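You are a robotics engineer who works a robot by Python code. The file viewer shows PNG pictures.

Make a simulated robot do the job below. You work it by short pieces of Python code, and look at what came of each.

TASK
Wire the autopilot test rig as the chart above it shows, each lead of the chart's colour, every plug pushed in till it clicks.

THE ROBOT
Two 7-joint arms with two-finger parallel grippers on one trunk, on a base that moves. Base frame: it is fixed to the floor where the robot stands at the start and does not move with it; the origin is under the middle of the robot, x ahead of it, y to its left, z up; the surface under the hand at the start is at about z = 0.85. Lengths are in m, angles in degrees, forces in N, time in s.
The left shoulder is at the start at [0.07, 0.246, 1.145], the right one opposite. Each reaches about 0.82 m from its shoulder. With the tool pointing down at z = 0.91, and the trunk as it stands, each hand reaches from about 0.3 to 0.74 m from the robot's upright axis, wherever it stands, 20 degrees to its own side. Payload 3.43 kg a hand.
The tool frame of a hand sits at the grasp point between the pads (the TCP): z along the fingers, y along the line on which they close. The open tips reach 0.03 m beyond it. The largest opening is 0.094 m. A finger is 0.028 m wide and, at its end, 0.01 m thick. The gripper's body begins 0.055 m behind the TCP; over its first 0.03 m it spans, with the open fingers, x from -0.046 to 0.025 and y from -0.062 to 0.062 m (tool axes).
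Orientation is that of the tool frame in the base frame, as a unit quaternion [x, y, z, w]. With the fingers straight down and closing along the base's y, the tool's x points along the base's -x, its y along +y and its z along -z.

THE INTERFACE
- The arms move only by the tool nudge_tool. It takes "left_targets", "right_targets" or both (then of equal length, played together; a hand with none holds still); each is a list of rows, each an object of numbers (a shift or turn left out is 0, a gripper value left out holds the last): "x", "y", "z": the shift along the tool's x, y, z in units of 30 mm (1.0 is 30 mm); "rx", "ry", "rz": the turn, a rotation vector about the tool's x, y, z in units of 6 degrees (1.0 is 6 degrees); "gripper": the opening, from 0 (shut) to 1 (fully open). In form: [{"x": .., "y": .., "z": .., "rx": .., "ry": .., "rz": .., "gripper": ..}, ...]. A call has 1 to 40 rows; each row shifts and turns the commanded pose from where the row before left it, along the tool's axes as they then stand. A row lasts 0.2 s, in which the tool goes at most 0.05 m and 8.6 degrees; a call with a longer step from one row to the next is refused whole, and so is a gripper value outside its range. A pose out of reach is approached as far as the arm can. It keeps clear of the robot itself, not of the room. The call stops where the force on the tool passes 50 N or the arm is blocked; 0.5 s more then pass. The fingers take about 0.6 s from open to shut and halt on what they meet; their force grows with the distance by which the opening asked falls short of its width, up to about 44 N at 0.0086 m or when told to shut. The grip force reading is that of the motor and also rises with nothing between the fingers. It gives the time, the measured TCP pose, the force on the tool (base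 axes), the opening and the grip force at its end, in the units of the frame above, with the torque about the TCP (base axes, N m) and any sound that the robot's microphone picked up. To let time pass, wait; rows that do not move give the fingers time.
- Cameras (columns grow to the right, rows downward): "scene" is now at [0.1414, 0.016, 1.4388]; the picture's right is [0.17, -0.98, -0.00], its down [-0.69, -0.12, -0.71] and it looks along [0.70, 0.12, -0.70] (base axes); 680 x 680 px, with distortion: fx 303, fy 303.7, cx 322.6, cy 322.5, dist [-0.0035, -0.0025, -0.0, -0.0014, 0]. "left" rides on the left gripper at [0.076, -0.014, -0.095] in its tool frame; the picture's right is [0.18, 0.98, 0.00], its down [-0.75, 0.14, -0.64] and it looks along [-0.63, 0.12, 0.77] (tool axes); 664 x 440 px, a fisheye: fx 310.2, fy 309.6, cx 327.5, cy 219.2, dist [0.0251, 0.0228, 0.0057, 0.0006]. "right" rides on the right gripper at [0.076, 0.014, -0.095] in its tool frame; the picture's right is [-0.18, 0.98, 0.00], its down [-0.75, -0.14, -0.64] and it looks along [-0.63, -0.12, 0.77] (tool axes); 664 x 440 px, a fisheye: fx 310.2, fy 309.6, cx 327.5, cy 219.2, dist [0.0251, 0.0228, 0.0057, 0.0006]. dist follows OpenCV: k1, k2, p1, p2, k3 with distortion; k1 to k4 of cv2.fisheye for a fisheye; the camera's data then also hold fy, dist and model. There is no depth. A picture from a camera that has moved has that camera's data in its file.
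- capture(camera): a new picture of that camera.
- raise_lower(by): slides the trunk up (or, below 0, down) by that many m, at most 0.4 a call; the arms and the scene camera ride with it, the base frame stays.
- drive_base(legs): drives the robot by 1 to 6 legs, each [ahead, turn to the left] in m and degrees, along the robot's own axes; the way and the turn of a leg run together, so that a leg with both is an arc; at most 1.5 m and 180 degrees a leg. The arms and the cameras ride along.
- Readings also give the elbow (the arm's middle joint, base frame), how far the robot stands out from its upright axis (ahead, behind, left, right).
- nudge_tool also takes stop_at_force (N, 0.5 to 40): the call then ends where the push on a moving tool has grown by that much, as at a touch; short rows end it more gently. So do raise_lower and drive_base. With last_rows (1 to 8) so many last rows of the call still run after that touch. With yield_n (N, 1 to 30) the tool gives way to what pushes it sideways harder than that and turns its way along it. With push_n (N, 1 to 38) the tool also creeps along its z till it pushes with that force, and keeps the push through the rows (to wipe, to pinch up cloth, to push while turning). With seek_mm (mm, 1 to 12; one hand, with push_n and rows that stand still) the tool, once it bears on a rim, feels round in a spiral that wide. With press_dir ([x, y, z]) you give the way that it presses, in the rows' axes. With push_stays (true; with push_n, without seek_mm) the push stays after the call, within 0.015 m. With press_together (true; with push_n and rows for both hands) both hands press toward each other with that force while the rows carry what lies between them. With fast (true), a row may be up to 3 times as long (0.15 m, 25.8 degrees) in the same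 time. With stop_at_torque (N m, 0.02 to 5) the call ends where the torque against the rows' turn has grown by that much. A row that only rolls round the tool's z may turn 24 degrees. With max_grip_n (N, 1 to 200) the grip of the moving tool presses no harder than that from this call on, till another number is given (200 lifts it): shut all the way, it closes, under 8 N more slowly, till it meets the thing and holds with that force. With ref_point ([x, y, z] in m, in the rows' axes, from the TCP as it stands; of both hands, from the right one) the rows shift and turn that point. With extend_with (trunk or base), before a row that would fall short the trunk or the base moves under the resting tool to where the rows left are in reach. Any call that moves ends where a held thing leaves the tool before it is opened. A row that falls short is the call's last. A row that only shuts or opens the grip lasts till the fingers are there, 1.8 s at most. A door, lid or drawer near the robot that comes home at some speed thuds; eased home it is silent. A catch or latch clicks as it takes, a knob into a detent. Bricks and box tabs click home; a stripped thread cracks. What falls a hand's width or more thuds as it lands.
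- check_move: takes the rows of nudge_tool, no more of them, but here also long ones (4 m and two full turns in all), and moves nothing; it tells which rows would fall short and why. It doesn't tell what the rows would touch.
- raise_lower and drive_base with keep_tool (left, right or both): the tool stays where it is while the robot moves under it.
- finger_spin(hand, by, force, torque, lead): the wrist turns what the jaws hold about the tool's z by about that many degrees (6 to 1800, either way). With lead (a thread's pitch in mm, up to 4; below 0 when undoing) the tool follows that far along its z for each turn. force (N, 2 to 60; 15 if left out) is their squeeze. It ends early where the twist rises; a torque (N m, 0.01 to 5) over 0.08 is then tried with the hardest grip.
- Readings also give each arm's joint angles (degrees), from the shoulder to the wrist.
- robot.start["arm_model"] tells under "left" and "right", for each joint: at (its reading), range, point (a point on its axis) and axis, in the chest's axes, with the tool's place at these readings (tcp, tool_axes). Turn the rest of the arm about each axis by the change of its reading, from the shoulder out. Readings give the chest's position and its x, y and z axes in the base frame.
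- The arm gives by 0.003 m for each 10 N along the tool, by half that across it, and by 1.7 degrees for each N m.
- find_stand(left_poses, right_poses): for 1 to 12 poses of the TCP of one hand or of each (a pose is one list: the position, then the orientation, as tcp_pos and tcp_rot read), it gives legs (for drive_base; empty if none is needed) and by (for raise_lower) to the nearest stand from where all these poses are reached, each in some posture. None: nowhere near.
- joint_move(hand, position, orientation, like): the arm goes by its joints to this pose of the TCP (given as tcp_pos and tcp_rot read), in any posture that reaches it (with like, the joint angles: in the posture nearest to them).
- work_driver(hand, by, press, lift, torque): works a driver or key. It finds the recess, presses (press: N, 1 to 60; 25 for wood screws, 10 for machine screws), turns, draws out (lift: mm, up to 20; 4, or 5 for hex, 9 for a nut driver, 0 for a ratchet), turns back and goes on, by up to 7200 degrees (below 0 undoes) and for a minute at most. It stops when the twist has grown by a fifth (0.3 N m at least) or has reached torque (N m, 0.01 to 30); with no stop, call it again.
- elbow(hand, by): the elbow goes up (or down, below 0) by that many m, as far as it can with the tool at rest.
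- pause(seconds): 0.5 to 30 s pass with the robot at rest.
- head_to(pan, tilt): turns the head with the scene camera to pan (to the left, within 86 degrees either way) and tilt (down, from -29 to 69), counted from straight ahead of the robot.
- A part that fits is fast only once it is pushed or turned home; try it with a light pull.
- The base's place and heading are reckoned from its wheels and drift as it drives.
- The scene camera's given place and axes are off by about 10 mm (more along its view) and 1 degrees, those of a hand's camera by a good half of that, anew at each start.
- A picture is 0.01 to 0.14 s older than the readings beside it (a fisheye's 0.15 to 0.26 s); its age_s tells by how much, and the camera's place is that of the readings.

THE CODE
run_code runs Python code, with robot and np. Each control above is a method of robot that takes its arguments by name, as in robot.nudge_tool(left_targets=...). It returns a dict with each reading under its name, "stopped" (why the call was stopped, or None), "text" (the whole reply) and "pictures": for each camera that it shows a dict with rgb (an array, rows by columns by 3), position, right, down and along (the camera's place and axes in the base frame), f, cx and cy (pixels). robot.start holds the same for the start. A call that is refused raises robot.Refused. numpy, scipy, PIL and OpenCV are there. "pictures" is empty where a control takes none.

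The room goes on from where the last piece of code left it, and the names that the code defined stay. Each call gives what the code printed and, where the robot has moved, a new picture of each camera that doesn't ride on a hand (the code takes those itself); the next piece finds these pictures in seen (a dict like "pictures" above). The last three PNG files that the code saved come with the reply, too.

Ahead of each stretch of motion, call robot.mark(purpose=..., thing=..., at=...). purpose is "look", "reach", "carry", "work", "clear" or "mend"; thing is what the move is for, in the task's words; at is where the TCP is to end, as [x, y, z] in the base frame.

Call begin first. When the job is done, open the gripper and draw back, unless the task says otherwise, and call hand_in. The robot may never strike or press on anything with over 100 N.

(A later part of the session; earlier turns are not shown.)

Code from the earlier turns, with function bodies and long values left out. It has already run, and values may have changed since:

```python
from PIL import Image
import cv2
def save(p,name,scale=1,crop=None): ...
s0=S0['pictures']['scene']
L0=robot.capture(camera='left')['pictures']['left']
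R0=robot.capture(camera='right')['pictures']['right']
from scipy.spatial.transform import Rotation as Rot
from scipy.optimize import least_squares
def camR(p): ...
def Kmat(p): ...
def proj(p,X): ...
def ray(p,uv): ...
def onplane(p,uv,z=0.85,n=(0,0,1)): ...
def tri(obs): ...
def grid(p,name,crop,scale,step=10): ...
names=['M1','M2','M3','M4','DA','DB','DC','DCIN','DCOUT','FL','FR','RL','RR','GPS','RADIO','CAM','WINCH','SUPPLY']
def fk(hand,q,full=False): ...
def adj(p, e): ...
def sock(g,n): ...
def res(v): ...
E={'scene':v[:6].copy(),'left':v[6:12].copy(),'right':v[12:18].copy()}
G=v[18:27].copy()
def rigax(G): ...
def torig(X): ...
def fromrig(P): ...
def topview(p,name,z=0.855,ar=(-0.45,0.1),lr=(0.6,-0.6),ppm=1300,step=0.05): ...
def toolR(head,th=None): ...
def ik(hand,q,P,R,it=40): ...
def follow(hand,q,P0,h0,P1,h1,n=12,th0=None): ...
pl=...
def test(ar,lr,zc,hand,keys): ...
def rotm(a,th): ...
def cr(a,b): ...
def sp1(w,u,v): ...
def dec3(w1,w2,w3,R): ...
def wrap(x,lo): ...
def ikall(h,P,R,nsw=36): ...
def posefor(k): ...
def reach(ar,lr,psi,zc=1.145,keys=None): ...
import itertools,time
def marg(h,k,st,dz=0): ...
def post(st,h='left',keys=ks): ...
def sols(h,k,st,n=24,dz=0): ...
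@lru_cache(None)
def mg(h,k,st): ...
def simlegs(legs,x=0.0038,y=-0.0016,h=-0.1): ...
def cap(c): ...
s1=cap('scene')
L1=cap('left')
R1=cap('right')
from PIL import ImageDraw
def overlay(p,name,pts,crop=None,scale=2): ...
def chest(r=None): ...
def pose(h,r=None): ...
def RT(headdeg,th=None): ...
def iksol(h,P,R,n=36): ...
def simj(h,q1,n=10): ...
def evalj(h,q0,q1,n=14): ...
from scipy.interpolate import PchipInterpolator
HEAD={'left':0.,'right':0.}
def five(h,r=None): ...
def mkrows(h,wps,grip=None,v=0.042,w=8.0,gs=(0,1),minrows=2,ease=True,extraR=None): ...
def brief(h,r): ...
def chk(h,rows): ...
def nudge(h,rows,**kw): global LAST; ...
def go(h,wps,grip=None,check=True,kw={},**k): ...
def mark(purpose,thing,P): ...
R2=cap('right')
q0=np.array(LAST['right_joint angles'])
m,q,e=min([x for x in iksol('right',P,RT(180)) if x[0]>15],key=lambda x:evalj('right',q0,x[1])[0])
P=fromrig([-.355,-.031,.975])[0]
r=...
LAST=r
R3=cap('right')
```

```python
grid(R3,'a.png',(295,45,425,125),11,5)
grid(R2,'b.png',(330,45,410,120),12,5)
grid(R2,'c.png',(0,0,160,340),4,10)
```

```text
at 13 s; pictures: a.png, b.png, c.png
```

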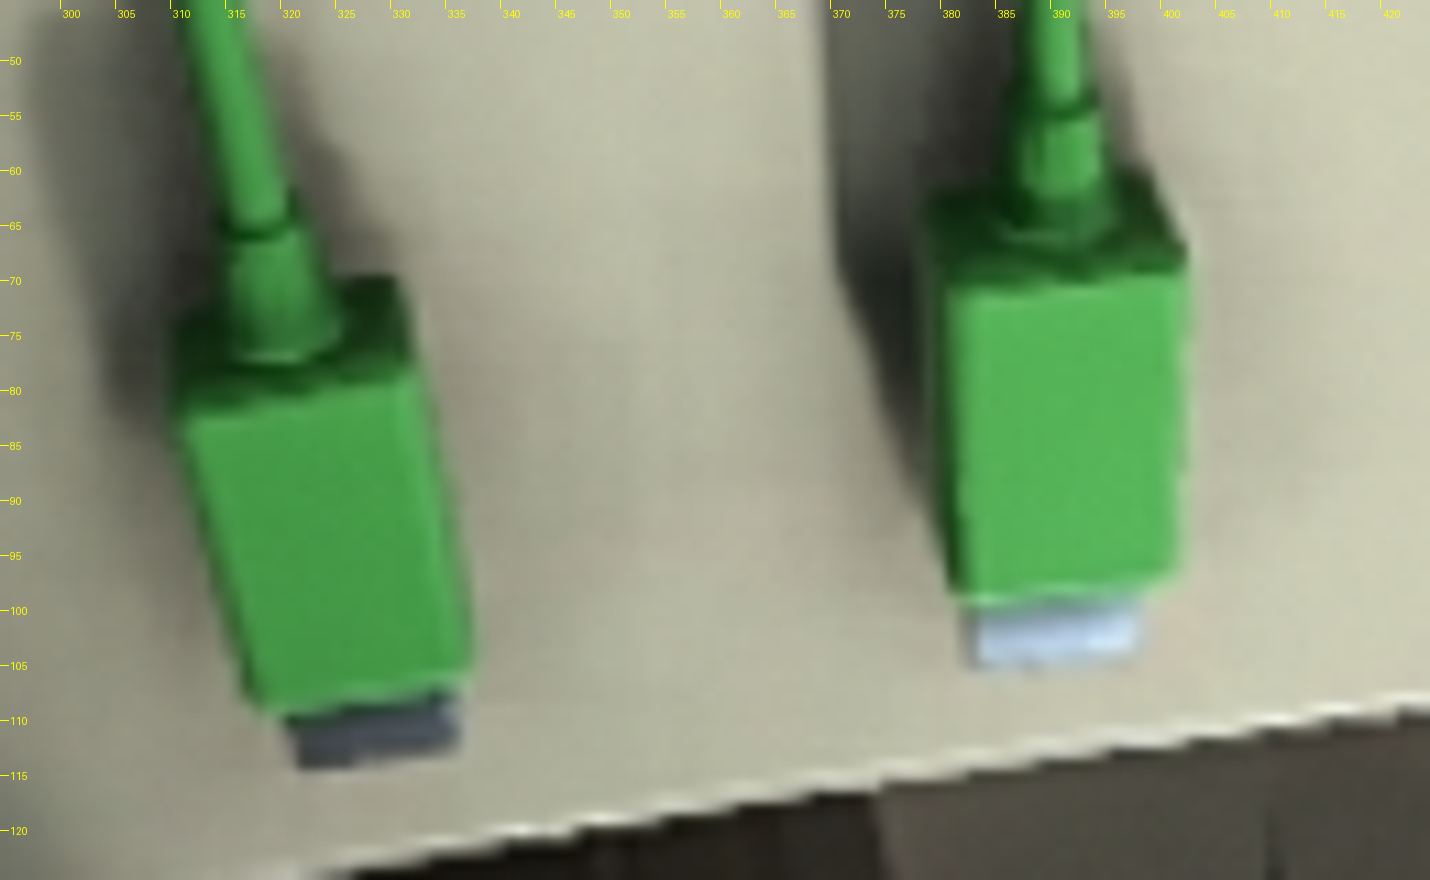

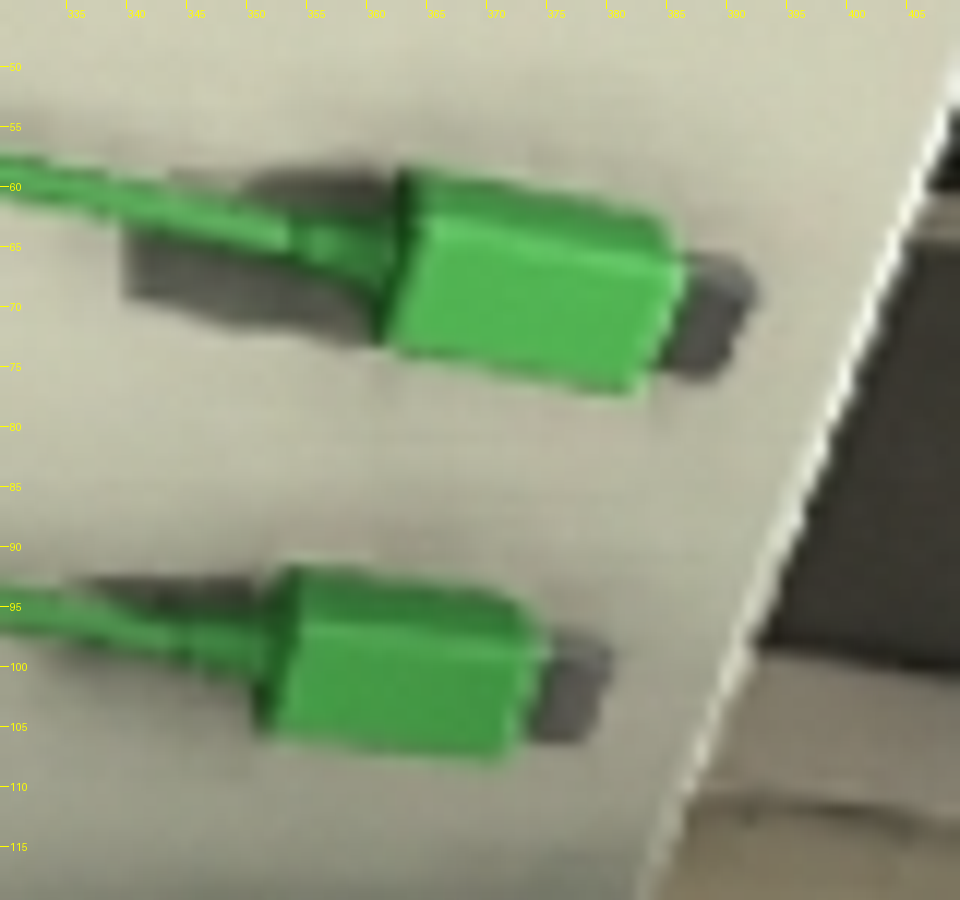

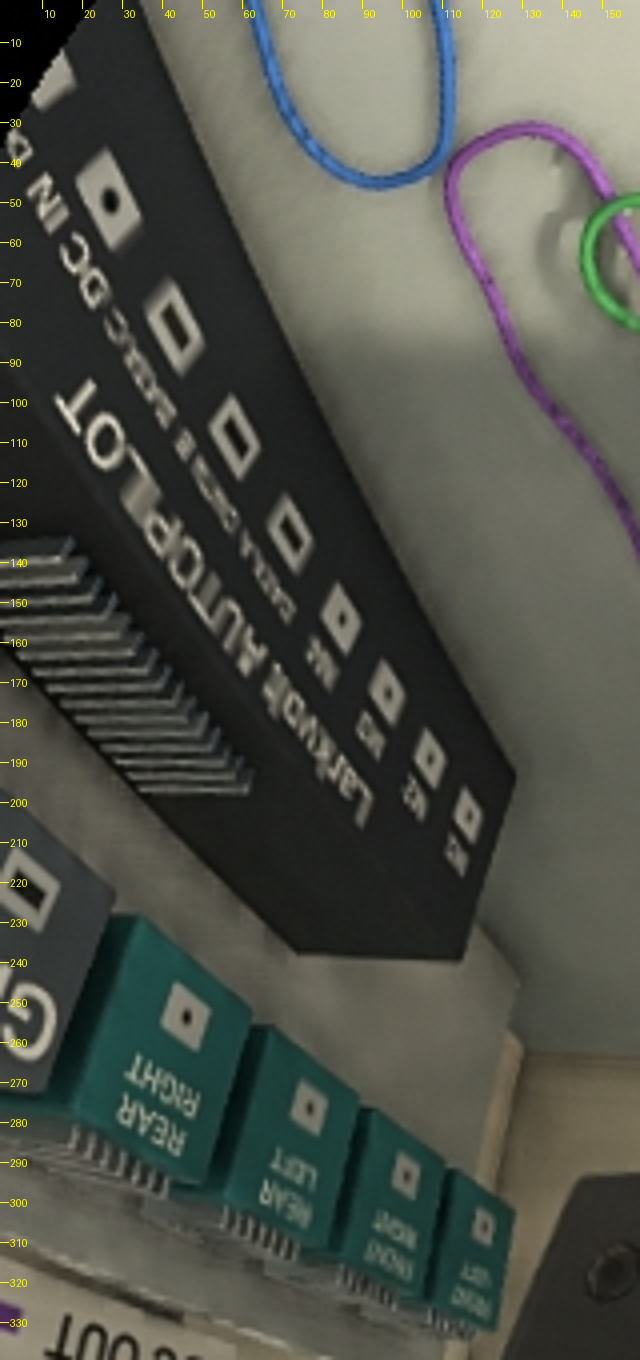

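```python
from scipy import ndimage as ndi
from scipy.spatial import ConvexHull
def rect_face(p,X,half=.02,res=.00025):
    a,l=rigax(G); g=np.arange(-half,half+1e-9,res); uu,vv=np.meshgrid(-g,-g)
    pts=X+uu.reshape(-1,1)*l+vv.reshape(-1,1)*[0,0,1]; uv=proj(p,pts).astype(np.float32); n=len(g)
    im=cv2.remap(p['rgb'],uv[:,0].reshape(n,n),uv[:,1].reshape(n,n),cv2.INTER_CUBIC)
    return im,uu,vv
def findsock(p,X,dbg=False):
    a,l=rigax(G)
    if (X-p['position'])@p['along']<0.02: return None
    u=proj(p,X)[0]; H,W=p['rgb'].shape[:2]
    if not(8<u[0]<W-8 and 8<u[1]<H-8): return None
    im,uu,vv=rect_face(p,X); g=im.astype(float).min(2); n=len(g); c=n//2
    hi=np.percentile(g[c-40:c+40,c-40:c+40],90); lo=np.percentile(g,20)
    if hi-lo<25: return None
    m=ndi.binary_fill_holes(g>(hi+lo)/2); m=ndi.binary_opening(m,iterations=4); lab,k=ndi.label(m)
    if k==0: return None
    cs=ndi.center_of_mass(m,lab,range(1,k+1)); j=int(np.argmin([np.hypot(y-c,x-c) for y,x in cs]))+1; m=lab==j
    du,dv=uu[m].mean(),vv[m].mean(); w,h=uu[m].std()*12**.5,vv[m].std()*12**.5; fill=m.sum()*.00025**2/(w*h)
    return dict(uv=proj(p,X+du*l+dv*np.array([0,0,1]))[0],du=du,dv=dv,w=w,h=h,fill=fill)
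PICS={'s0':(s0,'scene',0),'L0':(L0,'left',0),'R0':(R0,'right',0),'s1':(s1,'scene',1),'L1':(L1,'left',1),'R1':(R1,'right',1),'R2':(R2,'right',1),'R3':(R3,'right',1)}
for k in('s0','R2','L0'):
    p=adj(PICS[k][0],E[PICS[k][1]])
    for n in names:
        f=findsock(p,sock(G,n))
        if f: print(k,n,np.round(f['uv'],1),np.round(np.array([f['du'],f['dv'],f['w'],f['h']])*1000,1),round(f['fill'],2))
```

```text
s0 M1 [271.1 294.1] [ 0.  -0.3 21.5 16.2] 1.02
s0 M2 [286.2 293.5] [ 0.1  0.2 21.3 15.8] 1.02
s0 M3 [301.4 293.2] [-0.1 -0.4 21.2 15.9] 1.02
s0 M4 [316.5 292.6] [-0.1  0.2 21.6 15.7] 1.01
s0 DA [331.6 292.4] [-0.1 -0.5 21.6 15.7] 1.02
s0 DB [346.5 291.7] [-0.   0.3 22.  16.3] 1.01
s0 DC [361.4 291.4] [-0.1 -0.1 22.1 15.4] 1.02
s0 DCIN [376.3 290.9] [-0.3  0.2 21.3 15.7] 1.02
s0 DCOUT [391.  290.5] [-0.1  0.1 21.4 15. ] 1.01
s0 FL [198.5 245.3] [-0.3 -0.4 22.2 17.4] 1.02
s0 FR [232.2 244.5] [-0.3 -0.5 22.1 17. ] 1.02
s0 RL [265.6 243.7] [ 0.  -0.5 22.1 16.4] 1.02
s0 RR [299.  242.9] [-0.5 -0.3 22.5 15.6] 1.02
s0 GPS [331.9 242.1] [-0.6 -0.  22.4 15. ] 1.01
s0 RADIO [364.5 241.2] [-0.4  0.3 21.7 15.4] 1.01
s0 CAM [396.9 240.6] [-0.4  0.1 21.7 16.6] 1.01
s0 WINCH [428.9 239.9] [-0.2 -0.  21.5 16.6] 1.01
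s0 SUPPLY [460.7 239.4] [-0.4 -0.4 21.8 16.5] 1.01
R2 M1 [115.8 202.2] [12.5 -1.4 15.1 16.3] 1.02
R2 M2 [106.3 188. ] [12.2 -1.1 15.8 16.3] 1.01
R2 M3 [ 95.8 171.7] [11.5 -0.6 17.3 16.3] 1.01
R2 M4 [ 84.3 153.3] [11.2 -0.1 17.8 16.2] 1.01
R2 DA [ 71.7 132.2] [10.6  0.4 18.9 16.3] 1.01
R2 DB [ 57.9 108.1] [10.4  0.8 19.3 16. ] 1.01
R2 DC [43.  80.6] [10.4  1.3 19.3 16.3] 1.01
R2 DCIN [26.5 48.9] [10.   1.8 20.1 16.2] 1.01
R2 FR [ 99.7 292.5] [13.  -0.3 13.6 18. ] 0.99
R2 RL [ 75.7 275.8] [12.3  0.2 15.5 16.3] 1.01
R2 RR [ 45.  252.9] [11.3  0.5 17.5 16.5] 1.01
L0 M1 [371.1 186.8] [ 0.   1.2 21.5 16.6] 1.02
L0 M2 [346.5 186.9] [ 0.4 -0.  21.7 17.1] 1.02
L0 M3 [321.3 187.7] [-0.   0.9 21.7 15.5] 1.02
L0 M4 [296.7 188.2] [ 0.2  0.2 21.8 16.9] 1.01
L0 DA [272.7 188.8] [ 0.6 -0.3 22.4 17.5] 1.03
L0 DB [248.8 190.1] [ 0.2  0.9 22.3 17.5] 1.02
L0 DC [227.6 190.6] [ 2.5 -0.3 20.  19.2] 0.82
L0 RL [379.  260.8] [-0.   0.2 22.3 16.3] 1.02
L0 RR [320.4 262.3] [ 0.1  0.6 21.9 16.7] 1.01
L0 GPS [262.8 262.4] [ 0.1  0.  22.2 17.3] 1.02
L0 RADIO [209.7 262. ] [ 0.3  0.1 22.4 16.4] 1.01
L0 SUPPLY [ 87.6 258.2] [ 1.4  0.  22.4 16.4] 1.02
at 13 s; pictures: none, as the robot has not moved
```

```python
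HUE={'green':(122,35),'yellow':(45,14),'blue':(215,25),'purple':(285,30),'red':(2,14),'orange':(24,13)}
def cmask(p,col):
    im=p['rgb'].astype(np.float32)/255; hsv=cv2.cvtColor(im,cv2.COLOR_RGB2HSV); h0,dh=HUE[col]
    d=np.abs(wrap(hsv[...,0]-h0,-180)); s0_={'green':.36,'yellow':.55,'blue':.35,'purple':.30,'red':.48,'orange':.52}[col]
    return np.clip((hsv[...,1]-s0_)/.25+.5,0,1)*np.clip((dh+8-d)/8,0,1)
def plugpts(dims):
    L,W,H=dims; c=.0012
    box=[[x,sy*y,sz*z] for x in(0,-L) for sy in(1,-1) for sz in(1,-1) for y,z in((W/2,H/2-c),(W/2-c,H/2))]
    an=np.arange(8)*np.pi/4
    rel=[[x,r*np.cos(t),r*np.sin(t)] for x,r in((-L,.0038),(-L-.010,.0028)) for t in an]
    return np.array(box),np.array(rel)
def sdpoly(uv,px):
    eq=ConvexHull(uv).equations; return (px@eq[:,:2].T+eq[:,2]).max(1)
def plugR(hd,pitch=0,roll=0): return Rot.from_euler('ZYX',[np.radians(hd)+G[3],-np.radians(pitch),np.radians(roll)]).as_matrix()
def plugroi(p,O,R,dims,pad=.007):
    b,_=plugpts(dims); L,W,H=dims
    big=np.array([[x,y,z] for x in(pad,-L-pad) for y in(W/2+pad,-W/2-pad) for z in(H/2,-H/2)]); uv=proj(p,O+big@R.T)
    Hh,Ww=p['rgb'].shape[:2]; x0,y0=np.maximum(np.floor(uv.min(0))-1,0).astype(int); x1,y1=np.minimum(np.ceil(uv.max(0))+2,[Ww,Hh]).astype(int)
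    xx,yy=np.meshgrid(np.arange(x0,x1),np.arange(y0,y1)); px=np.c_[xx.ravel(),yy.ravel()]
    return px[sdpoly(uv,px)<1] if len(px) else px
def plugsoft(p,O,R,dims,px,s=.6):
    b,rl=plugpts(dims); d=np.minimum(sdpoly(proj(p,O+b@R.T),px),sdpoly(proj(p,O+rl@R.T),px)); return 1/(1+np.exp(np.clip(d/s,-30,30)))
def fitplug(ps,col,x0,dims,free=(0,1,3),passes=(2.5,1.0,.6)):
    # x: a,l,z of front-face centre, heading, L,W,H, pitch, roll
    x=np.r_[x0[:4],dims,0,0].astype(float); ms=[cmask(p,col) for p in ps]; free=list(free); sc=np.array([.001,.001,.001,2,.001,.001,.001,3,3])
    for s in passes:
        rois=[plugroi(p,fromrig(x[:3])[0],plugR(x[3],x[7],x[8]),x[4:7],.004+.002*s) for p in ps]
        def rs(d):
            y=x.copy(); y[free]+=d*sc[free]
            return np.concatenate([plugsoft(p,fromrig(y[:3])[0],plugR(y[3],y[7],y[8]),y[4:7],px,s)-m[px[:,1],px[:,0]] for p,px,m in zip(ps,rois,ms)])
        so=least_squares(rs,np.zeros(len(free)),diff_step=None,jac='2-point',max_nfev=25); x[free]+=so.x*sc[free]
    return x,float(np.sqrt(np.mean(so.fun**2)))
def showplug(p,x,name,scale=8,extra=None,pad=25):
    b,rl=plugpts(x[4:7]); O=fromrig(x[:3])[0]; R=plugR(x[3],x[7],x[8]); uv=proj(p,O+b@R.T)
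    crop=tuple(int(t) for t in np.r_[uv.min(0)-pad,uv.max(0)+pad]); im=Image.fromarray(p['rgb']).crop(crop); im=im.resize((im.width*scale,im.height*scale),Image.BICUBIC); d=ImageDraw.Draw(im)
    for pts in(b,rl):
        u=proj(p,O+pts@R.T); u=(u[ConvexHull(u).vertices]-crop[:2]+.5)*scale; d.polygon([tuple(t) for t in u],outline=(255,0,255))
    if name: im.save(name)
    return im
for nm,pp in(('R3',R3),('R2',R2)):
  p=adj(pp,E['right'])
  for l in(-.03,-.078):
    x,e=fitplug([p],'green',[-.397,l,.85,180],[.03,.016,.012],free=(0,1,3,4,5,6) if nm=='R2' else (0,1,3,4,5),passes=(4,2.5,1,.6)); print(nm,x,e)
  showplug(p,x,nm+'.png')
```

```text
R3 [ -0.3966  -0.0311   0.85   180.6021   0.0263   0.0154   0.012    0.       0.    ] 0.07708777096923768
R3 [ -0.3959  -0.0798   0.85   178.6646   0.026    0.0147   0.012    0.       0.    ] 0.06904694876576882
R2 [ -0.3959  -0.0263   0.85   178.829    0.0268   0.0137   0.0131   0.       0.    ] 0.09120095819576968
R2 [ -0.3963  -0.0748   0.85   177.7876   0.0269   0.014    0.0133   0.       0.    ] 0.09170278975571006
at 13 s; pictures: R3.png, R2.png
```

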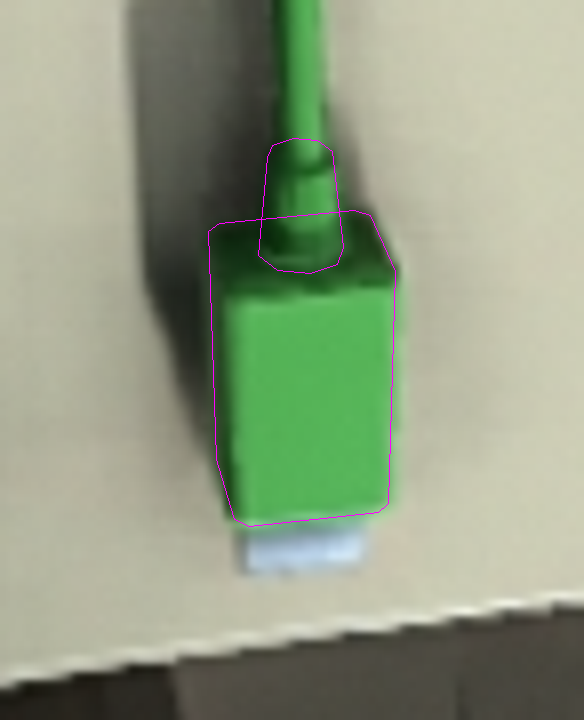

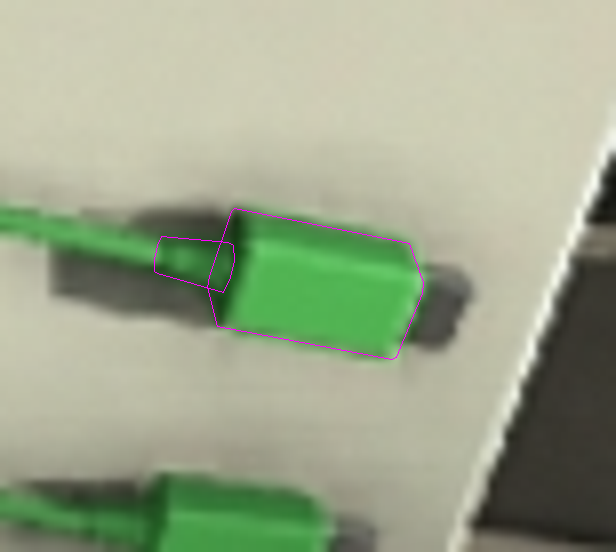

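```python
COL={'C':'orange','D':'orange','O':'orange','A':'orange','B':'blue','Y':'yellow','P':'purple','R':'red','G':'green'}
DIM=[.026,.015,.012]
pl.pop('Rf',None)
PL={k:np.array([a+.013*np.cos(np.radians(h)),l+.013*np.sin(np.radians(h)),.85,h]) for k,(a,l,h) in pl.items()}
PL['G1']=np.array([-.396,-.03,.85,180]); PL['G2']=np.array([-.396,-.078,.85,178])
def ctr(x): return x[:3]-.013*np.array([np.cos(np.radians(x[3])),np.sin(np.radians(x[3])),0])
OBS=[]  # (picture, kind, name, uv, sigma)
def addsocks(k,only=None,tol=.004,shift=np.zeros(3),verbose=False):
    pic,cam,st=PICS[k]; p=camof(k)
    for n in (only or names):
        f=findsock(p,sock(G,n)+shift)
        if f and abs(f['w']-.022)<tol and abs(f['h']-.0165)<.0025 and .96<f['fill']<1.06:
            OBS.append((k,'s',n,f['uv'],.3))
            if verbose: print(k,n,np.round(np.array([f['du'],f['dv'],f['w'],f['h']])*1000,1))
ST={0:np.zeros(3),1:np.zeros(3)}; CUR=1
def shiftcam(p,s):
    Rz=rotm(np.array([0,0,1.]),s[2]); c=np.array([.6,0.05,0]); q=dict(p); q['position']=Rz@(p['position']-c)+c+[s[0],s[1],0]
    for k in('right','down','along'): q[k]=Rz@p[k]
    return q
def camof(k):
    pic,cam,st=PICS[k]; return shiftcam(adj(pic,E[cam]),ST[st])
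def addplugs(k,keys,emax=.16,verbose=True):
    p=camof(k); H,W=p['rgb'].shape[:2]
    for n in keys:
        X=fromrig(ctr(PL[n]))[0]; u=proj(p,X)[0]
        if not(12<u[0]<W-12 and 12<u[1]<H-12) or (X-p['position'])@p['along']<0: continue
        m=cmask(p,COL[n[0]]); 
        if m[int(u[1])-7:int(u[1])+8,int(u[0])-7:int(u[0])+8].sum()<15: continue
        try: x,e=fitplug([p],COL[n[0]],PL[n],DIM,passes=(3,1.2,.6))
        except Exception as ex: continue
        if verbose: print(k,n,np.round((x[:2]-PL[n][:2])*1000,1),round(x[3]),round(e,2),end=' | ')
        if e<emax: OBS.append((k,'p',n,proj(p,fromrig(ctr(x)))[0],.45))
    print()
for k in PICS:
    addsocks(k,shift=(rigax(G)[1]*0+rigax(G)[0]*-.004 if k=='R2' else np.zeros(3)),tol=.007 if k=='R2' else .003); addplugs(k,list(PL))
print(len(OBS))
```

```text
s0 C1 [0.3 1.3] 84 0.18 | s0 C2 [-1.5  1.9] 73 0.19 | s0 D1 [-1.2  2.1] 64 0.2 | s0 D2 [-0.9  1. ] 53 0.21 | s0 B1 [-2.3  1.9] -92 0.18 | s0 B2 [-2.3  1.8] -94 0.19 | s0 Y1 [-1.6 -0.7] 119 0.21 | s0 Y2 [-0.7 -0.8] 120 0.19 | s0 P1 [-2.4 -0.4] 102 0.17 | s0 P2 [-3.  -1.1] 102 0.17 | s0 R1 [-0.5 -0.1] -103 0.15 | s0 R2 [-1.3 -0.1] -105 0.16 | s0 O1 [-1.1 -1.5] -48 0.23 | s0 O2 [-3.5 -2.8] -48 0.23 | s0 A1 [-3.4 -3.3] -24 0.24 | s0 A2 [-2.8 -3. ] -22 0.22 | s0 G1 [ 2.5 -2.6] 179 0.14 | s0 G2 [ 0.7 -3.6] 179 0.14 | 
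L0 C1 [2.2 0.7] 83 0.15 | L0 C2 [0.6 0.7] 71 0.16 | L0 D1 [-0.6  2.1] 66 0.14 | L0 D2 [-1.2  2.6] 61 0.14 | L0 B1 [-0.8  4. ] -94 0.15 | L0 B2 [-0.7  3.7] -93 0.15 | L0 Y2 [0.3 0.1] 122 0.15 | L0 P1 [-0.5  0.1] 100 0.11 | L0 P2 [-2.  -0.7] 102 0.13 | L0 R1 [-0.6  0.1] -105 0.13 | L0 R2 [-0.5  0.1] -106 0.13 | L0 O1 [-0.5 -0.9] -49 0.16 | L0 O2 [-2.6 -2.3] -50 0.18 | L0 A1 [-1.3 -2.3] -23 0.18 | L0 A2 [-0.8 -2.1] -21 0.17 | 
R0 C1 [2.9 0.2] 81 0.15 | R0 C2 [ 1.7 -0.6] 68 0.14 | R0 D1 [0.4 0.1] 63 0.12 | R0 D2 [-0.5  0.6] 59 0.12 | R0 B1 [-1.5  0.7] -93 0.14 | R0 B2 [-1.5  0.1] -94 0.15 | R0 Y2 [ 0.  -1.2] 122 0.15 | R0 P1 [-0.1 -1.3] 99 0.15 | R0 P2 [-1.6 -2.2] 101 0.15 | R0 R1 [0.4 0.7] -104 0.18 | R0 R2 [0.1 0.6] -105 0.17 | R0 O1 [-0.3 -0.8] -48 0.17 | R0 O2 [-2.8 -2.1] -49 0.19 | 
s1 C1 [-1.6  2.3] 83 0.17 | s1 C2 [-2.9  2.8] 71 0.19 | s1 D1 [-3.3  3.3] 65 0.2 | s1 D2 [-3.3  3.7] 60 0.19 | s1 B1 [-3.3  3.6] -93 0.15 | s1 B2 [-3.   3.6] -93 0.16 | s1 Y1 [-4.6  1.3] 119 0.23 | s1 Y2 [-4.7  1.8] 123 0.23 | s1 P1 [-3.9  1.7] 99 0.17 | s1 P2 [-4.4  0.6] 98 0.17 | s1 R1 [-4.5  1.1] -104 0.18 | s1 R2 [-4.3  1.5] -105 0.18 | s1 O1 [-4.6  1.3] -48 0.26 | s1 O2 [-6.   0.5] -45 0.24 | s1 A1 [-5.3 -1.1] -24 0.24 | s1 A2 [-5.3 -1.1] -22 0.22 | s1 G1 [-2.4 -1.6] 180 0.16 | s1 G2 [-2.9 -2.1] 179 0.16 | 
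L1 B1 [1.  5.9] -93 0.14 | L1 B2 [1.6 5.6] -93 0.15 | L1 O1 [-1.4  2. ] -48 0.18 | L1 O2 [-3.3  0.9] -48 0.19 | L1 A1 [-3.7 -0.5] -24 0.18 | L1 A2 [-2.7 -0.3] -21 0.18 | 
R1 D2 [1.9 4.8] 60 0.14 | R1 B1 [0.9 4.9] -93 0.13 | R1 B2 [1.1 4.2] -93 0.14 | R1 P2 [-0.8  0.6] 100 0.15 | R1 O1 [-0.7  1.7] -48 0.17 | R1 O2 [-2.2  0.7] -46 0.17 | R1 A1 [-2.7 -1.9] -27 0.21 | R1 A2 [ 0.7 -0.3] -9 0.26 | 
R2 Y1 [-4.3  9.2] 107 0.2 | R2 P1 [-3.   8.4] 99 0.14 | R2 P2 [-4.4  8.6] 102 0.15 | R2 O1 [-5.3 11. ] -45 0.18 | R2 O2 [-6.8 10.2] -45 0.17 | R2 A1 [-4.8 16. ] -17 0.41 | R2 A2 [-15.    2.4] 29 0.51 | R2 G1 [0.4 3.9] 178 0.1 | R2 G2 [0.1 3.3] 178 0.1 | 
R3 Y1 [-6.4  1.6] 121 0.11 | R3 Y2 [-7.   2.6] 124 0.12 | R3 G1 [-0.4 -1.1] 181 0.08 | R3 G2 [ 0.1 -1.8] 179 0.07 | 
132
at 13 s; pictures: none, as the robot has not moved
```

```python
OBS=[]
import io,contextlib
for k in PICS:
    with contextlib.redirect_stdout(io.StringIO()):
        addsocks(k,shift=(rigax(G)[0]*-.004 if k=='R2' else np.zeros(3)),tol=.007 if k=='R2' else .003); addplugs(k,list(PL),emax=.22)
ZP=.85; LM={n:fromrig(ctr(PL[n]))[0][:2] for n in PL}; EP={}
FIX=[]   # extra constraints: functions of (G,ZP) -> residual list
def ba(verbose=True,sp=.0004,sr=.08):
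    global G,ZP
    pics=sorted({o[0] for o in OBS}); lms=sorted({o[2] for o in OBS if o[1]=='p'}); sts=[s for s in ST if s!=CUR]; cams=['scene','left','right']
    v0=np.concatenate([E[c] for c in cams]+[G,[ZP]]+[ST[s] for s in sts]+[LM[n] for n in lms]+[EP.get(k,np.zeros(6)) for k in pics])
    i1=28+3*len(sts); i2=i1+2*len(lms); by={k:[o for o in OBS if o[0]==k] for k in pics}; li={n:j for j,n in enumerate(lms)}
    def rs(v):
        g=v[18:27]; r=[]; S={n:sock(g,n) for n in names}
        for j,k in enumerate(pics):
            pic,cam,st=PICS[k]; c=cams.index(cam); ep=v[i2+6*j:i2+6*j+6]; p=adj(pic,v[6*c:6*c+6]+ep)
            if st!=CUR: s=sts.index(st); p=shiftcam(p,v[28+3*s:31+3*s])
            X=[S[o[2]] if o[1]=='s' else np.r_[v[i1+2*li[o[2]]:i1+2*li[o[2]]+2],v[27]] for o in by[k]]
            d=((proj(p,X)-[o[3] for o in by[k]])/np.array([o[4] for o in by[k]])[:,None]).ravel()
            r.append(np.sign(d)*np.sqrt(2*4*(np.sqrt(1+d*d/4)-1))); r.append(ep/np.r_[[sp]*3,[np.radians(sr)]*3])
        r+=[v[0:3]/[.006,.006,.01],v[3:6]/np.radians(.7)]
        for i in(1,2): r+=[v[6*i:6*i+3]/.0035,v[6*i+3:6*i+6]/np.radians(.4)]
        for s in range(len(sts)): r.append(v[28+3*s:31+3*s]/[.01,.01,.02])
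        for f in FIX: r.append(np.atleast_1d(f(g,v[27])))
        return np.concatenate(r)
    so=least_squares(rs,v0,x_scale=.003,max_nfev=12); v=so.x
    sd=np.sqrt(np.diag(np.linalg.inv(so.jac.T@so.jac)))
    for i,c in enumerate(cams): E[c]=v[6*i:6*i+6].copy()
    G=v[18:27].copy(); ZP=v[27]
    for j,s in enumerate(sts): ST[s]=v[28+3*j:31+3*j].copy()
    for n,j in li.items(): LM[n]=v[i1+2*j:i1+2*j+2].copy()
    for j,k in enumerate(pics): EP[k]=v[i2+6*j:i2+6*j+6].copy()
    if verbose:
        print('rms',np.sqrt(np.mean(so.fun**2)),len(OBS))
        for i,c in enumerate(cams): print(c,np.round(E[c][:3]*1000,1),np.round(np.degrees(E[c][3:]),2),'sd',np.round(sd[6*i:6*i+3]*1000,1),np.round(np.degrees(sd[6*i+3:6*i+6]),2))
        print('G',np.round(G,5),'yaw',np.degrees(G[3]),'ZP',ZP); print('sd',np.round(sd[18:28]*1000,2)); print(ST)
        for k in pics[-12:]: print(k,np.round(EP[k][:3]*1000,1),np.round(np.degrees(EP[k][3:]),2),end=' ; ')
t=time.time(); ba(); print(time.time()-t)
```

```text
rms 0.5075942209114809 171
scene [ 2.9 -1.4 11.1] [-0.68  0.13  0.11] sd [1.5 2.4 1.8] [0.14 0.17 0.14]
left [-0.3  0.   0.7] [-0.42 -0.52 -0.16] sd [1.2 2.  1.7] [0.13 0.14 0.15]
right [-0.1 -0.6 -8.9] [ 0.02 -0.1   0.14] sd [0.6 1.7 1.4] [0.07 0.14 0.13]
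G [0.8014 0.106  0.8913 0.2204 0.042  0.0354 0.     1.0273 0.0842] yaw 12.629423064665907 ZP 0.8526582867049877
sd [1.07 1.08 2.12 3.19 0.11 0.31 0.16 2.09 0.2  2.13]
{0: array([-0.0009,  0.0037,  0.005 ]), 1: array([0., 0., 0.])}
L0 [-0.1  0.   0.2] [-0.04 -0.04 -0.03] ; L1 [ 0.1 -0.  -0.1] [0.02 0.02 0.02] ; R0 [ 0.3 -0.   0.2] [-0.03  0.05 -0.  ] ; R1 [-0.1  0.1 -0.2] [ 0.02  0.13 -0.06] ; R2 [-0.  -0.6 -0.1] [ 0.09 -0.09  0.04] ; R3 [-0.2  0.5 -0. ] [-0.08 -0.09  0.03] ; s0 [ 0.1  0.1 -0.3] [-0.05  0.05  0.04] ; s1 [-0.1 -0.1  0.3] [ 0.04 -0.05 -0.04] ; 6.897695541381836
at 13 s; pictures: none, as the robot has not moved
```

```python
def hv(hd): return np.array([np.cos(np.radians(hd)),np.sin(np.radians(hd)),0])
BACK=.027
x,e=fitplug([camof('R3')],'green',[-.396,-.03,ZP,180],DIM); print(x,e)
tg=x[:3]-BACK*hv(x[3]); 
r=go('right',[(tg[0],tg[1],ZP-.006+.033+.009,x[3],20)],grip=0.34)
def shot(h,name=None):
    k='%s%d'%(h[0].upper(),len(PICS)); PICS[k]=(cap(h),h,CUR); POSE[k]=pose(h)
    if name: save(PICS[k][0],name,2)
    return k
POSE={}
k=shot('right','a.png'); print(k)
x,e=fitplug([camof(k)],'green',x,DIM); print(x,e); showplug(camof(k),x,'b.png',6,pad=50)
```

```text
[ -0.3915  -0.0341   0.8527 180.2978   0.026    0.015    0.012    0.       0.    ] 0.08213505003906897
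right t=14.8 stop: None | pose [ -0.3631  -0.0354   0.8887 180.0715  20.0394] F [0.8, -0.2, -0.6] w 0.0319 g 0.0 q [ 124  -14   32  115  -10  -34 -124] elb [-0.33 -0.17  1.37]
   >> right joints allow a turn about the tool's z of: [20.0, -100.0]
R8
[ -0.3906  -0.0327   0.8527 178.3408   0.026    0.015    0.012    0.       0.    ] 0.07331187700604684
at 15 s; pictures: scene, a.png, b.png
```

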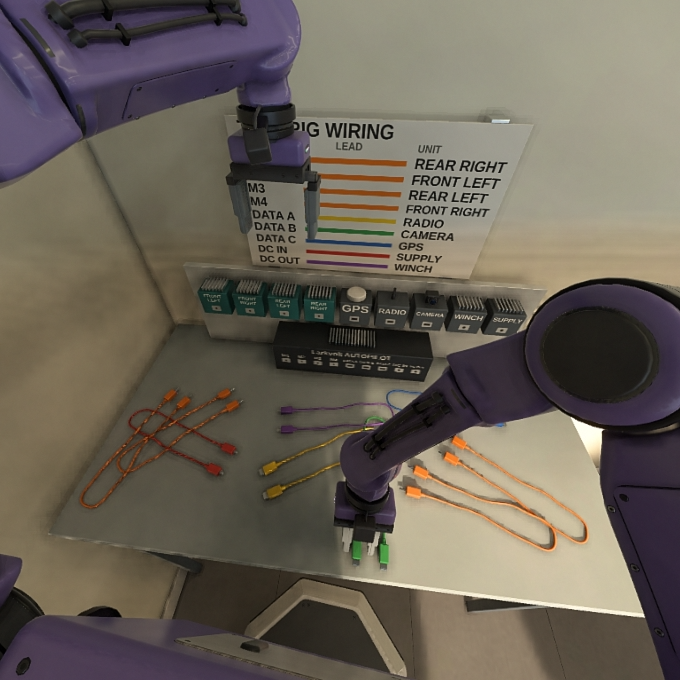

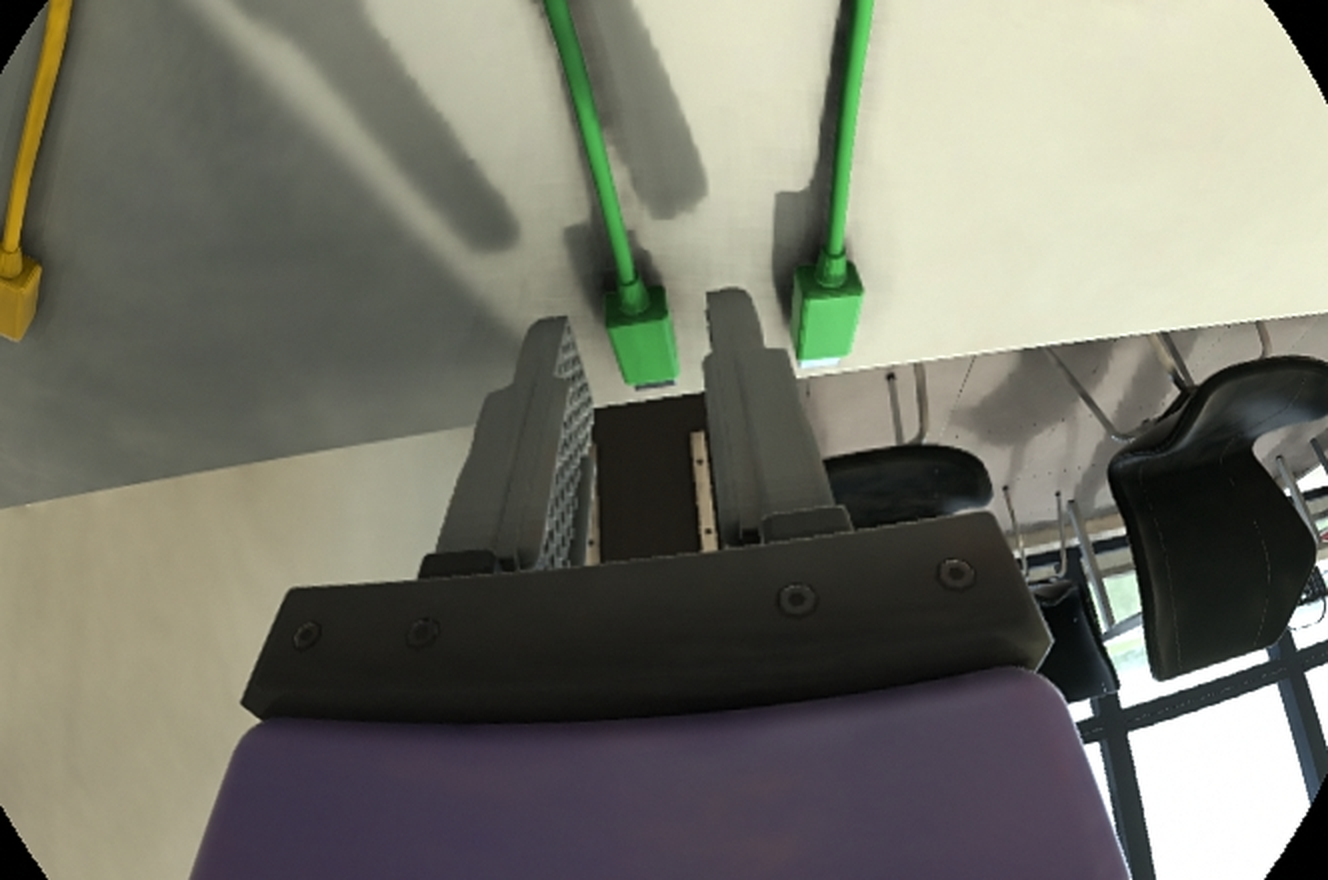

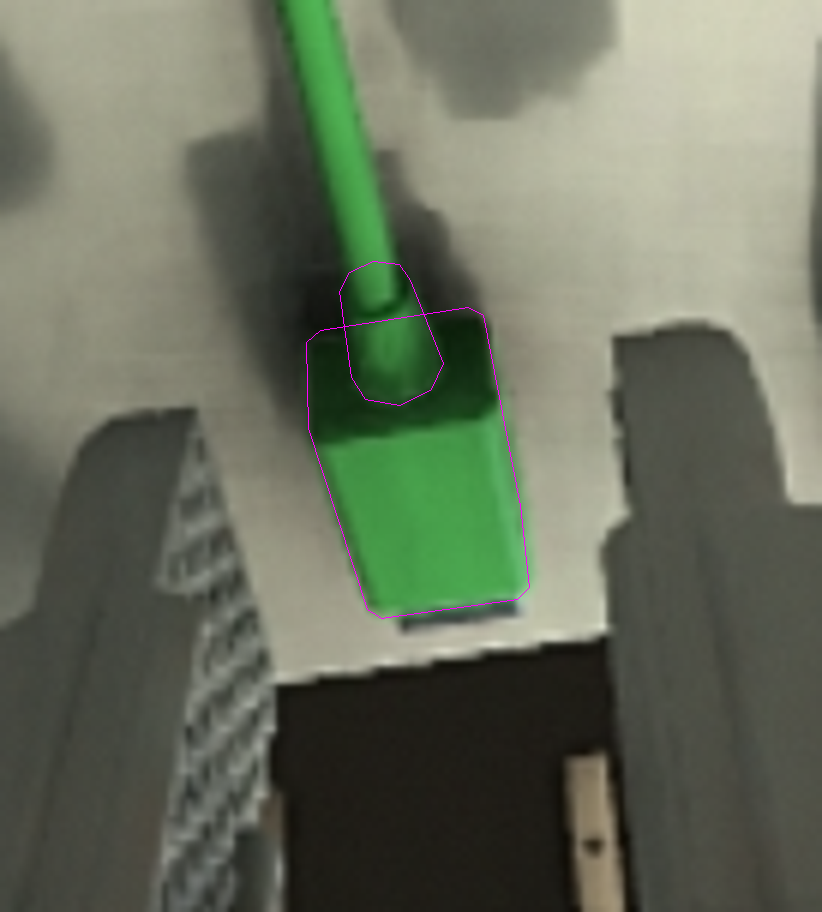

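```python
p,R=pose('right'); w=LAST['right_gripper_width']
pts=np.array([[x_,s*w/2,z] for x_ in(-.014,.014) for s in(1,-1) for z in(.03,.02,.01,0,-.02)])@R.T+p
overlay(camof('R8'),'a.png',pts,(230,120,430,300),6)
p0=pose('right',robot.start)
pts=np.array([[x_,s*.0939/2,z] for x_ in(-.014,.014) for s in(1,-1) for z in(.03,.02,.01,0,-.02)])@p0[1].T+p0[0]
overlay(adj(R0,E['right']),'b.png',pts,(130,110,530,310),3.5)
rows=mkrows('right',[(-.35,-.025,.93,165,20),(-.26,.01,.95,80,20),(-.15,-.03,.94,15,20),(-.075,-.042,.92,0,20)]); print(len(rows)); chk('right',rows)
```

```text
25
at 15 s; pictures: scene, a.png, b.png
```

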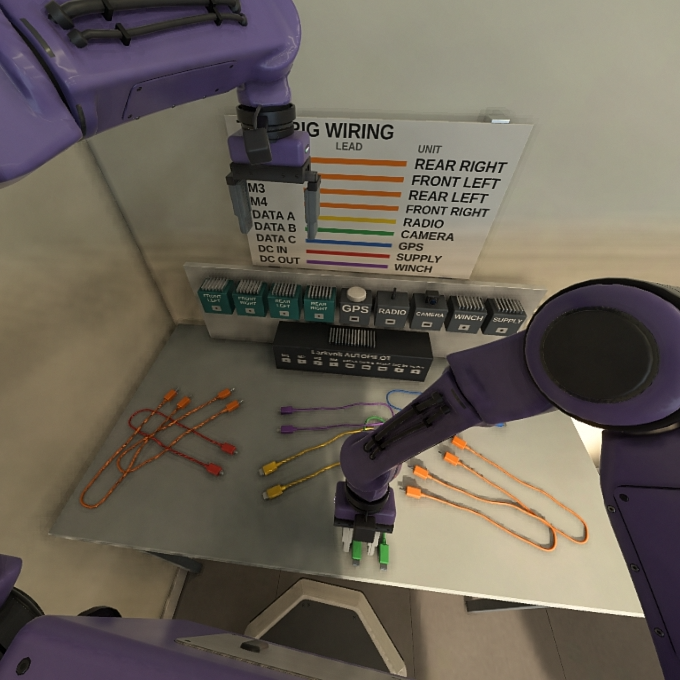

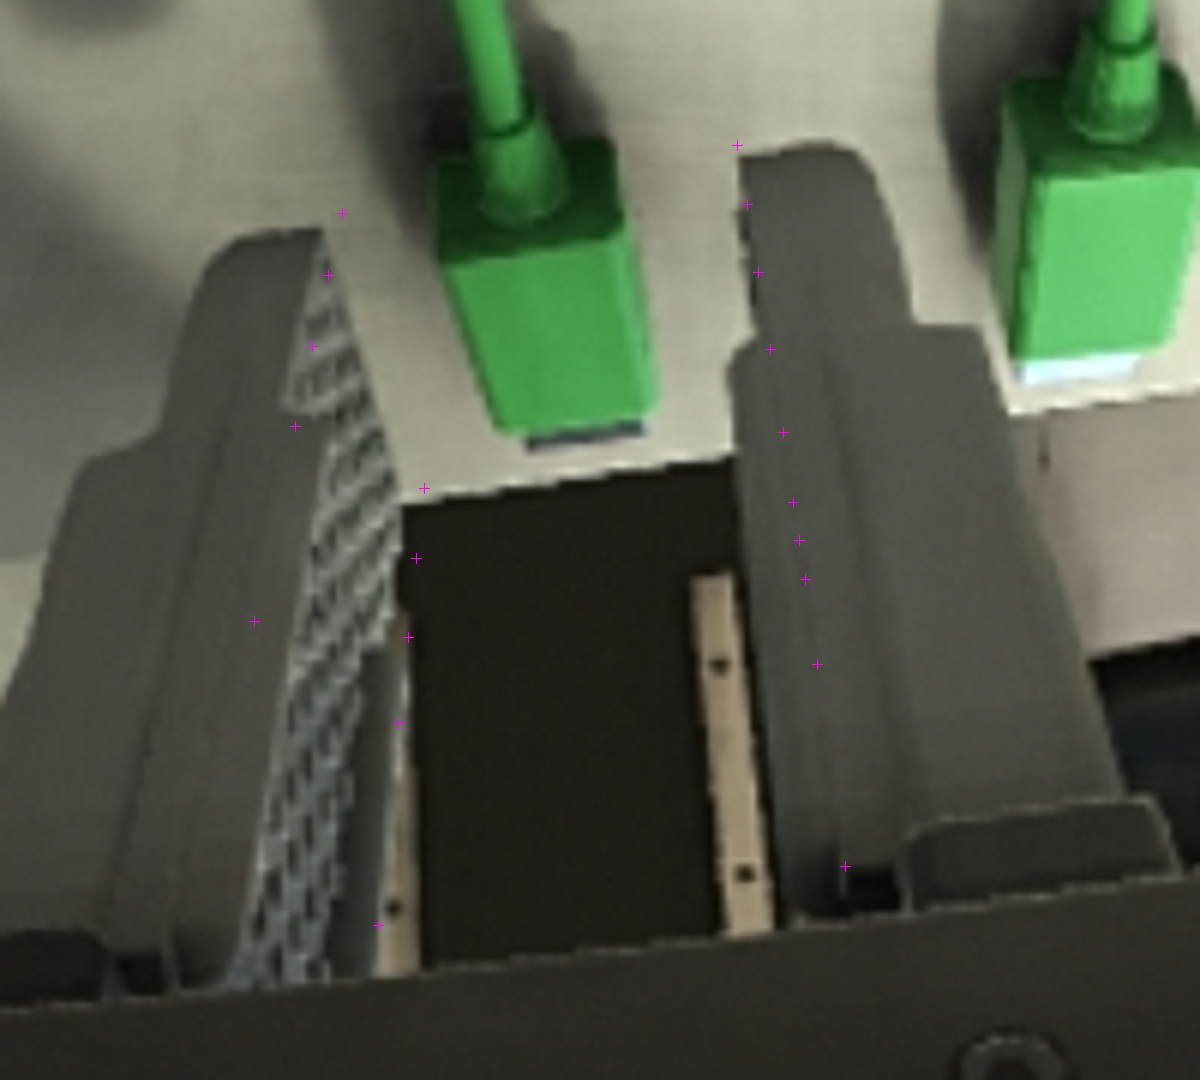

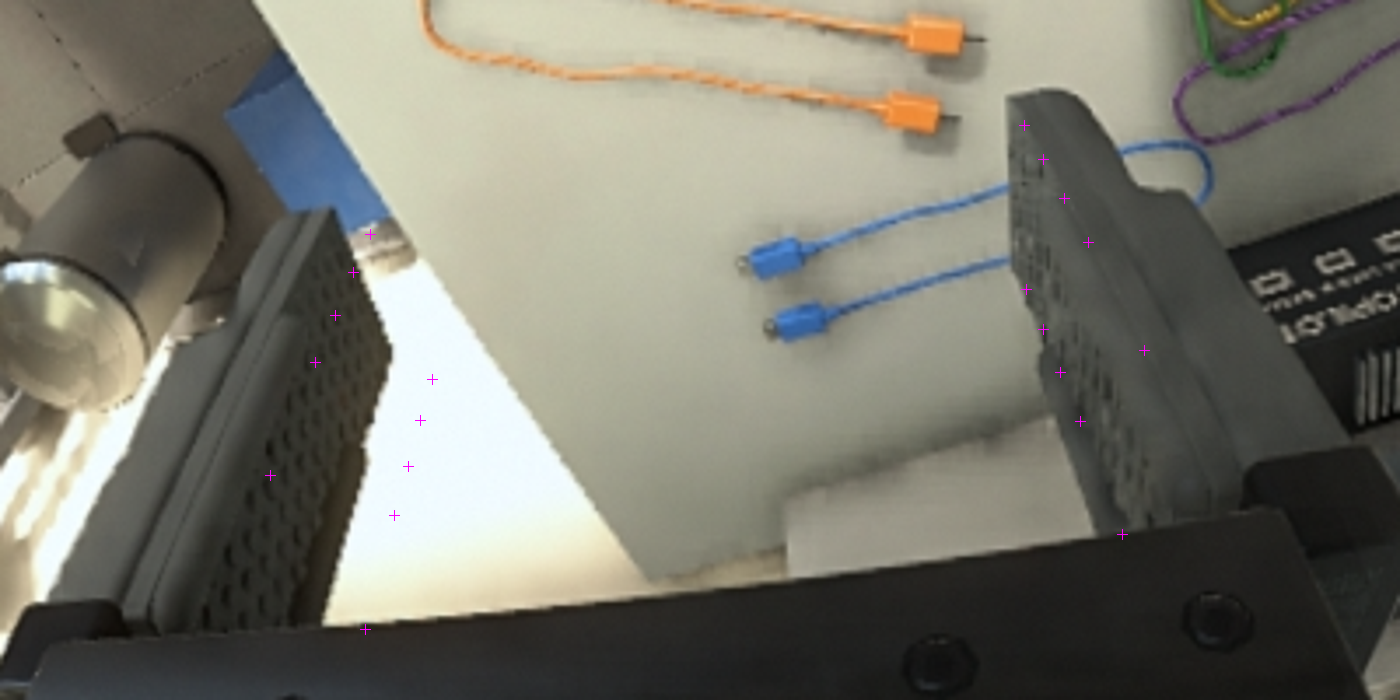

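```python
def camintool(pic,ps):
    p,R=ps; return R.T@(pic['position']-p),(camR(pic)@R)
for pic,ps in((R0,pose('right',robot.start)),(L0,pose('left',robot.start)),(PICS['R8'][0],POSE['R8']),(cap('right'),pose('right')),(cap('left'),pose('left'))):
    print(*camintool(pic,ps),sep='\n')
print(LAST['right_tcp_pos'],LAST['right_tcp_rot'],LAST['robot x, y, heading'],LAST['chest position'])
print(robot.capture(camera='right')['text'])
```

```text
[ 0.079   0.0132 -0.0949]
[[-0.1846  0.9828 -0.0009]
 [-0.7534 -0.1421 -0.642 ]
 [-0.6311 -0.1179  0.7667]]
[ 0.0779 -0.0137 -0.095 ]
[[ 0.1835  0.983  -0.0003]
 [-0.7538  0.1405 -0.6419]
 [-0.6309  0.118   0.7668]]
[ 0.0734  0.015  -0.0953]
[[-0.1826  0.9832 -0.0026]
 [-0.7526 -0.1415 -0.6431]
 [-0.6327 -0.1155  0.7658]]
[ 0.0734  0.015  -0.0953]
[[-0.1826  0.9832 -0.0026]
 [-0.7526 -0.1415 -0.6431]
 [-0.6327 -0.1155  0.7658]]
[ 0.0767 -0.0149 -0.0944]
[[ 0.1845  0.9828 -0.001 ]
 [-0.7522  0.1405 -0.6437]
 [-0.6325  0.1195  0.7653]]
[0.4548, -0.008, 0.8887] [0.979, 0.109, -0.173, 0.019] [0.1801, -0.0236, 9.2] [0.1798, -0.0216, 1.2411]
taken
at 15 s; pictures: none, as the robot has not moved
```

```python
def CT(h):
    s=1 if h=='left' else -1; az=np.radians(10.58)*s; ti=np.arcsin(.642)
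    M=np.array([[np.sin(az),np.cos(az),0],[-np.cos(ti)*np.cos(az),np.cos(ti)*np.sin(az),-np.sin(ti)],[-np.sin(ti)*np.cos(az),np.sin(ti)*np.sin(az),np.cos(ti)]])
    return np.array([.076,-.0142*s,-.095]),M
def toolof(pic,h):
    t,M=CT(h); R=camR(pic).T@M; return pic['position']-R@t,R
def toolcam(h,e=None):
    t,M=CT(h); p=dict(R0 if h=='right' else L0); p['position']=t; p['right'],p['down'],p['along']=M; return adj(p,E[h] if e is None else e)
print(CT('right')[1]); print(toolof(R0,'right'),toolof(L0,'left'))
grid(L0,'a.png',(200,115,245,200),10,5); grid(L0,'b.png',(400,155,460,230),10,5)
FING={'right':[((.014,-.0319/2,.03),(283.3,157.7)),((.014,.0319/2,.03),(352.7,145.8)),((-.014,-.0319/2,.03),(296.5,203.5)),((.014,-.0939/2,.03),(224.8,169.2)),((-.014,-.0939/2,.03),(241.5,210.5)),((.014,.0939/2,.03),(417.5,137.2)),((-.014,.0939/2,.03),(418.2,186))],'left':[]}
for X,uv in FING['right']: print(np.round(proj(toolcam('right'),X)[0]-uv,1),np.round(proj(toolcam('right',np.zeros(6)),X)[0]-uv,1))
for X in[(.014,-.0472,.03),(-.014,-.0472,.03),(.014,.0472,.03),(-.014,.0472,.03)]: print(proj(toolcam('left'),X))
```

```text
[[-0.1836  0.983   0.    ]
 [-0.7537 -0.1408 -0.642 ]
 [-0.6311 -0.1179  0.7667]]
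(array([ 0.5207, -0.2675,  1.2683]), array([[-1.    ,  0.001 ,  0.0002],
       [ 0.001 ,  1.    ,  0.0008],
       [-0.0002,  0.0008, -1.    ]])) (array([0.5642, 0.1585, 1.2295]), array([[-1.    ,  0.0001, -0.0002],
       [ 0.0001,  1.    ,  0.0003],
       [ 0.0002,  0.0003, -1.    ]]))
[6.9 2.5] [ 4.1 -2.7]
[3.1 3.3] [ 4.3 -2.5]
[7.1 1.8] [ 5.  -0.5]
[6.9 2.4] [ 0.8 -2. ]
[8.1 3.3] [3.3 1.5]
[2.5 2.9] [ 7.6 -3.2]
[2.8 1.9] [ 7.4 -1. ]
[[232.5732 130.9936]]
[[232.0472 182.2474]]
[[434.0056 165.0717]]
[[414.4932 209.9831]]
at 15 s; pictures: a.png, b.png
```

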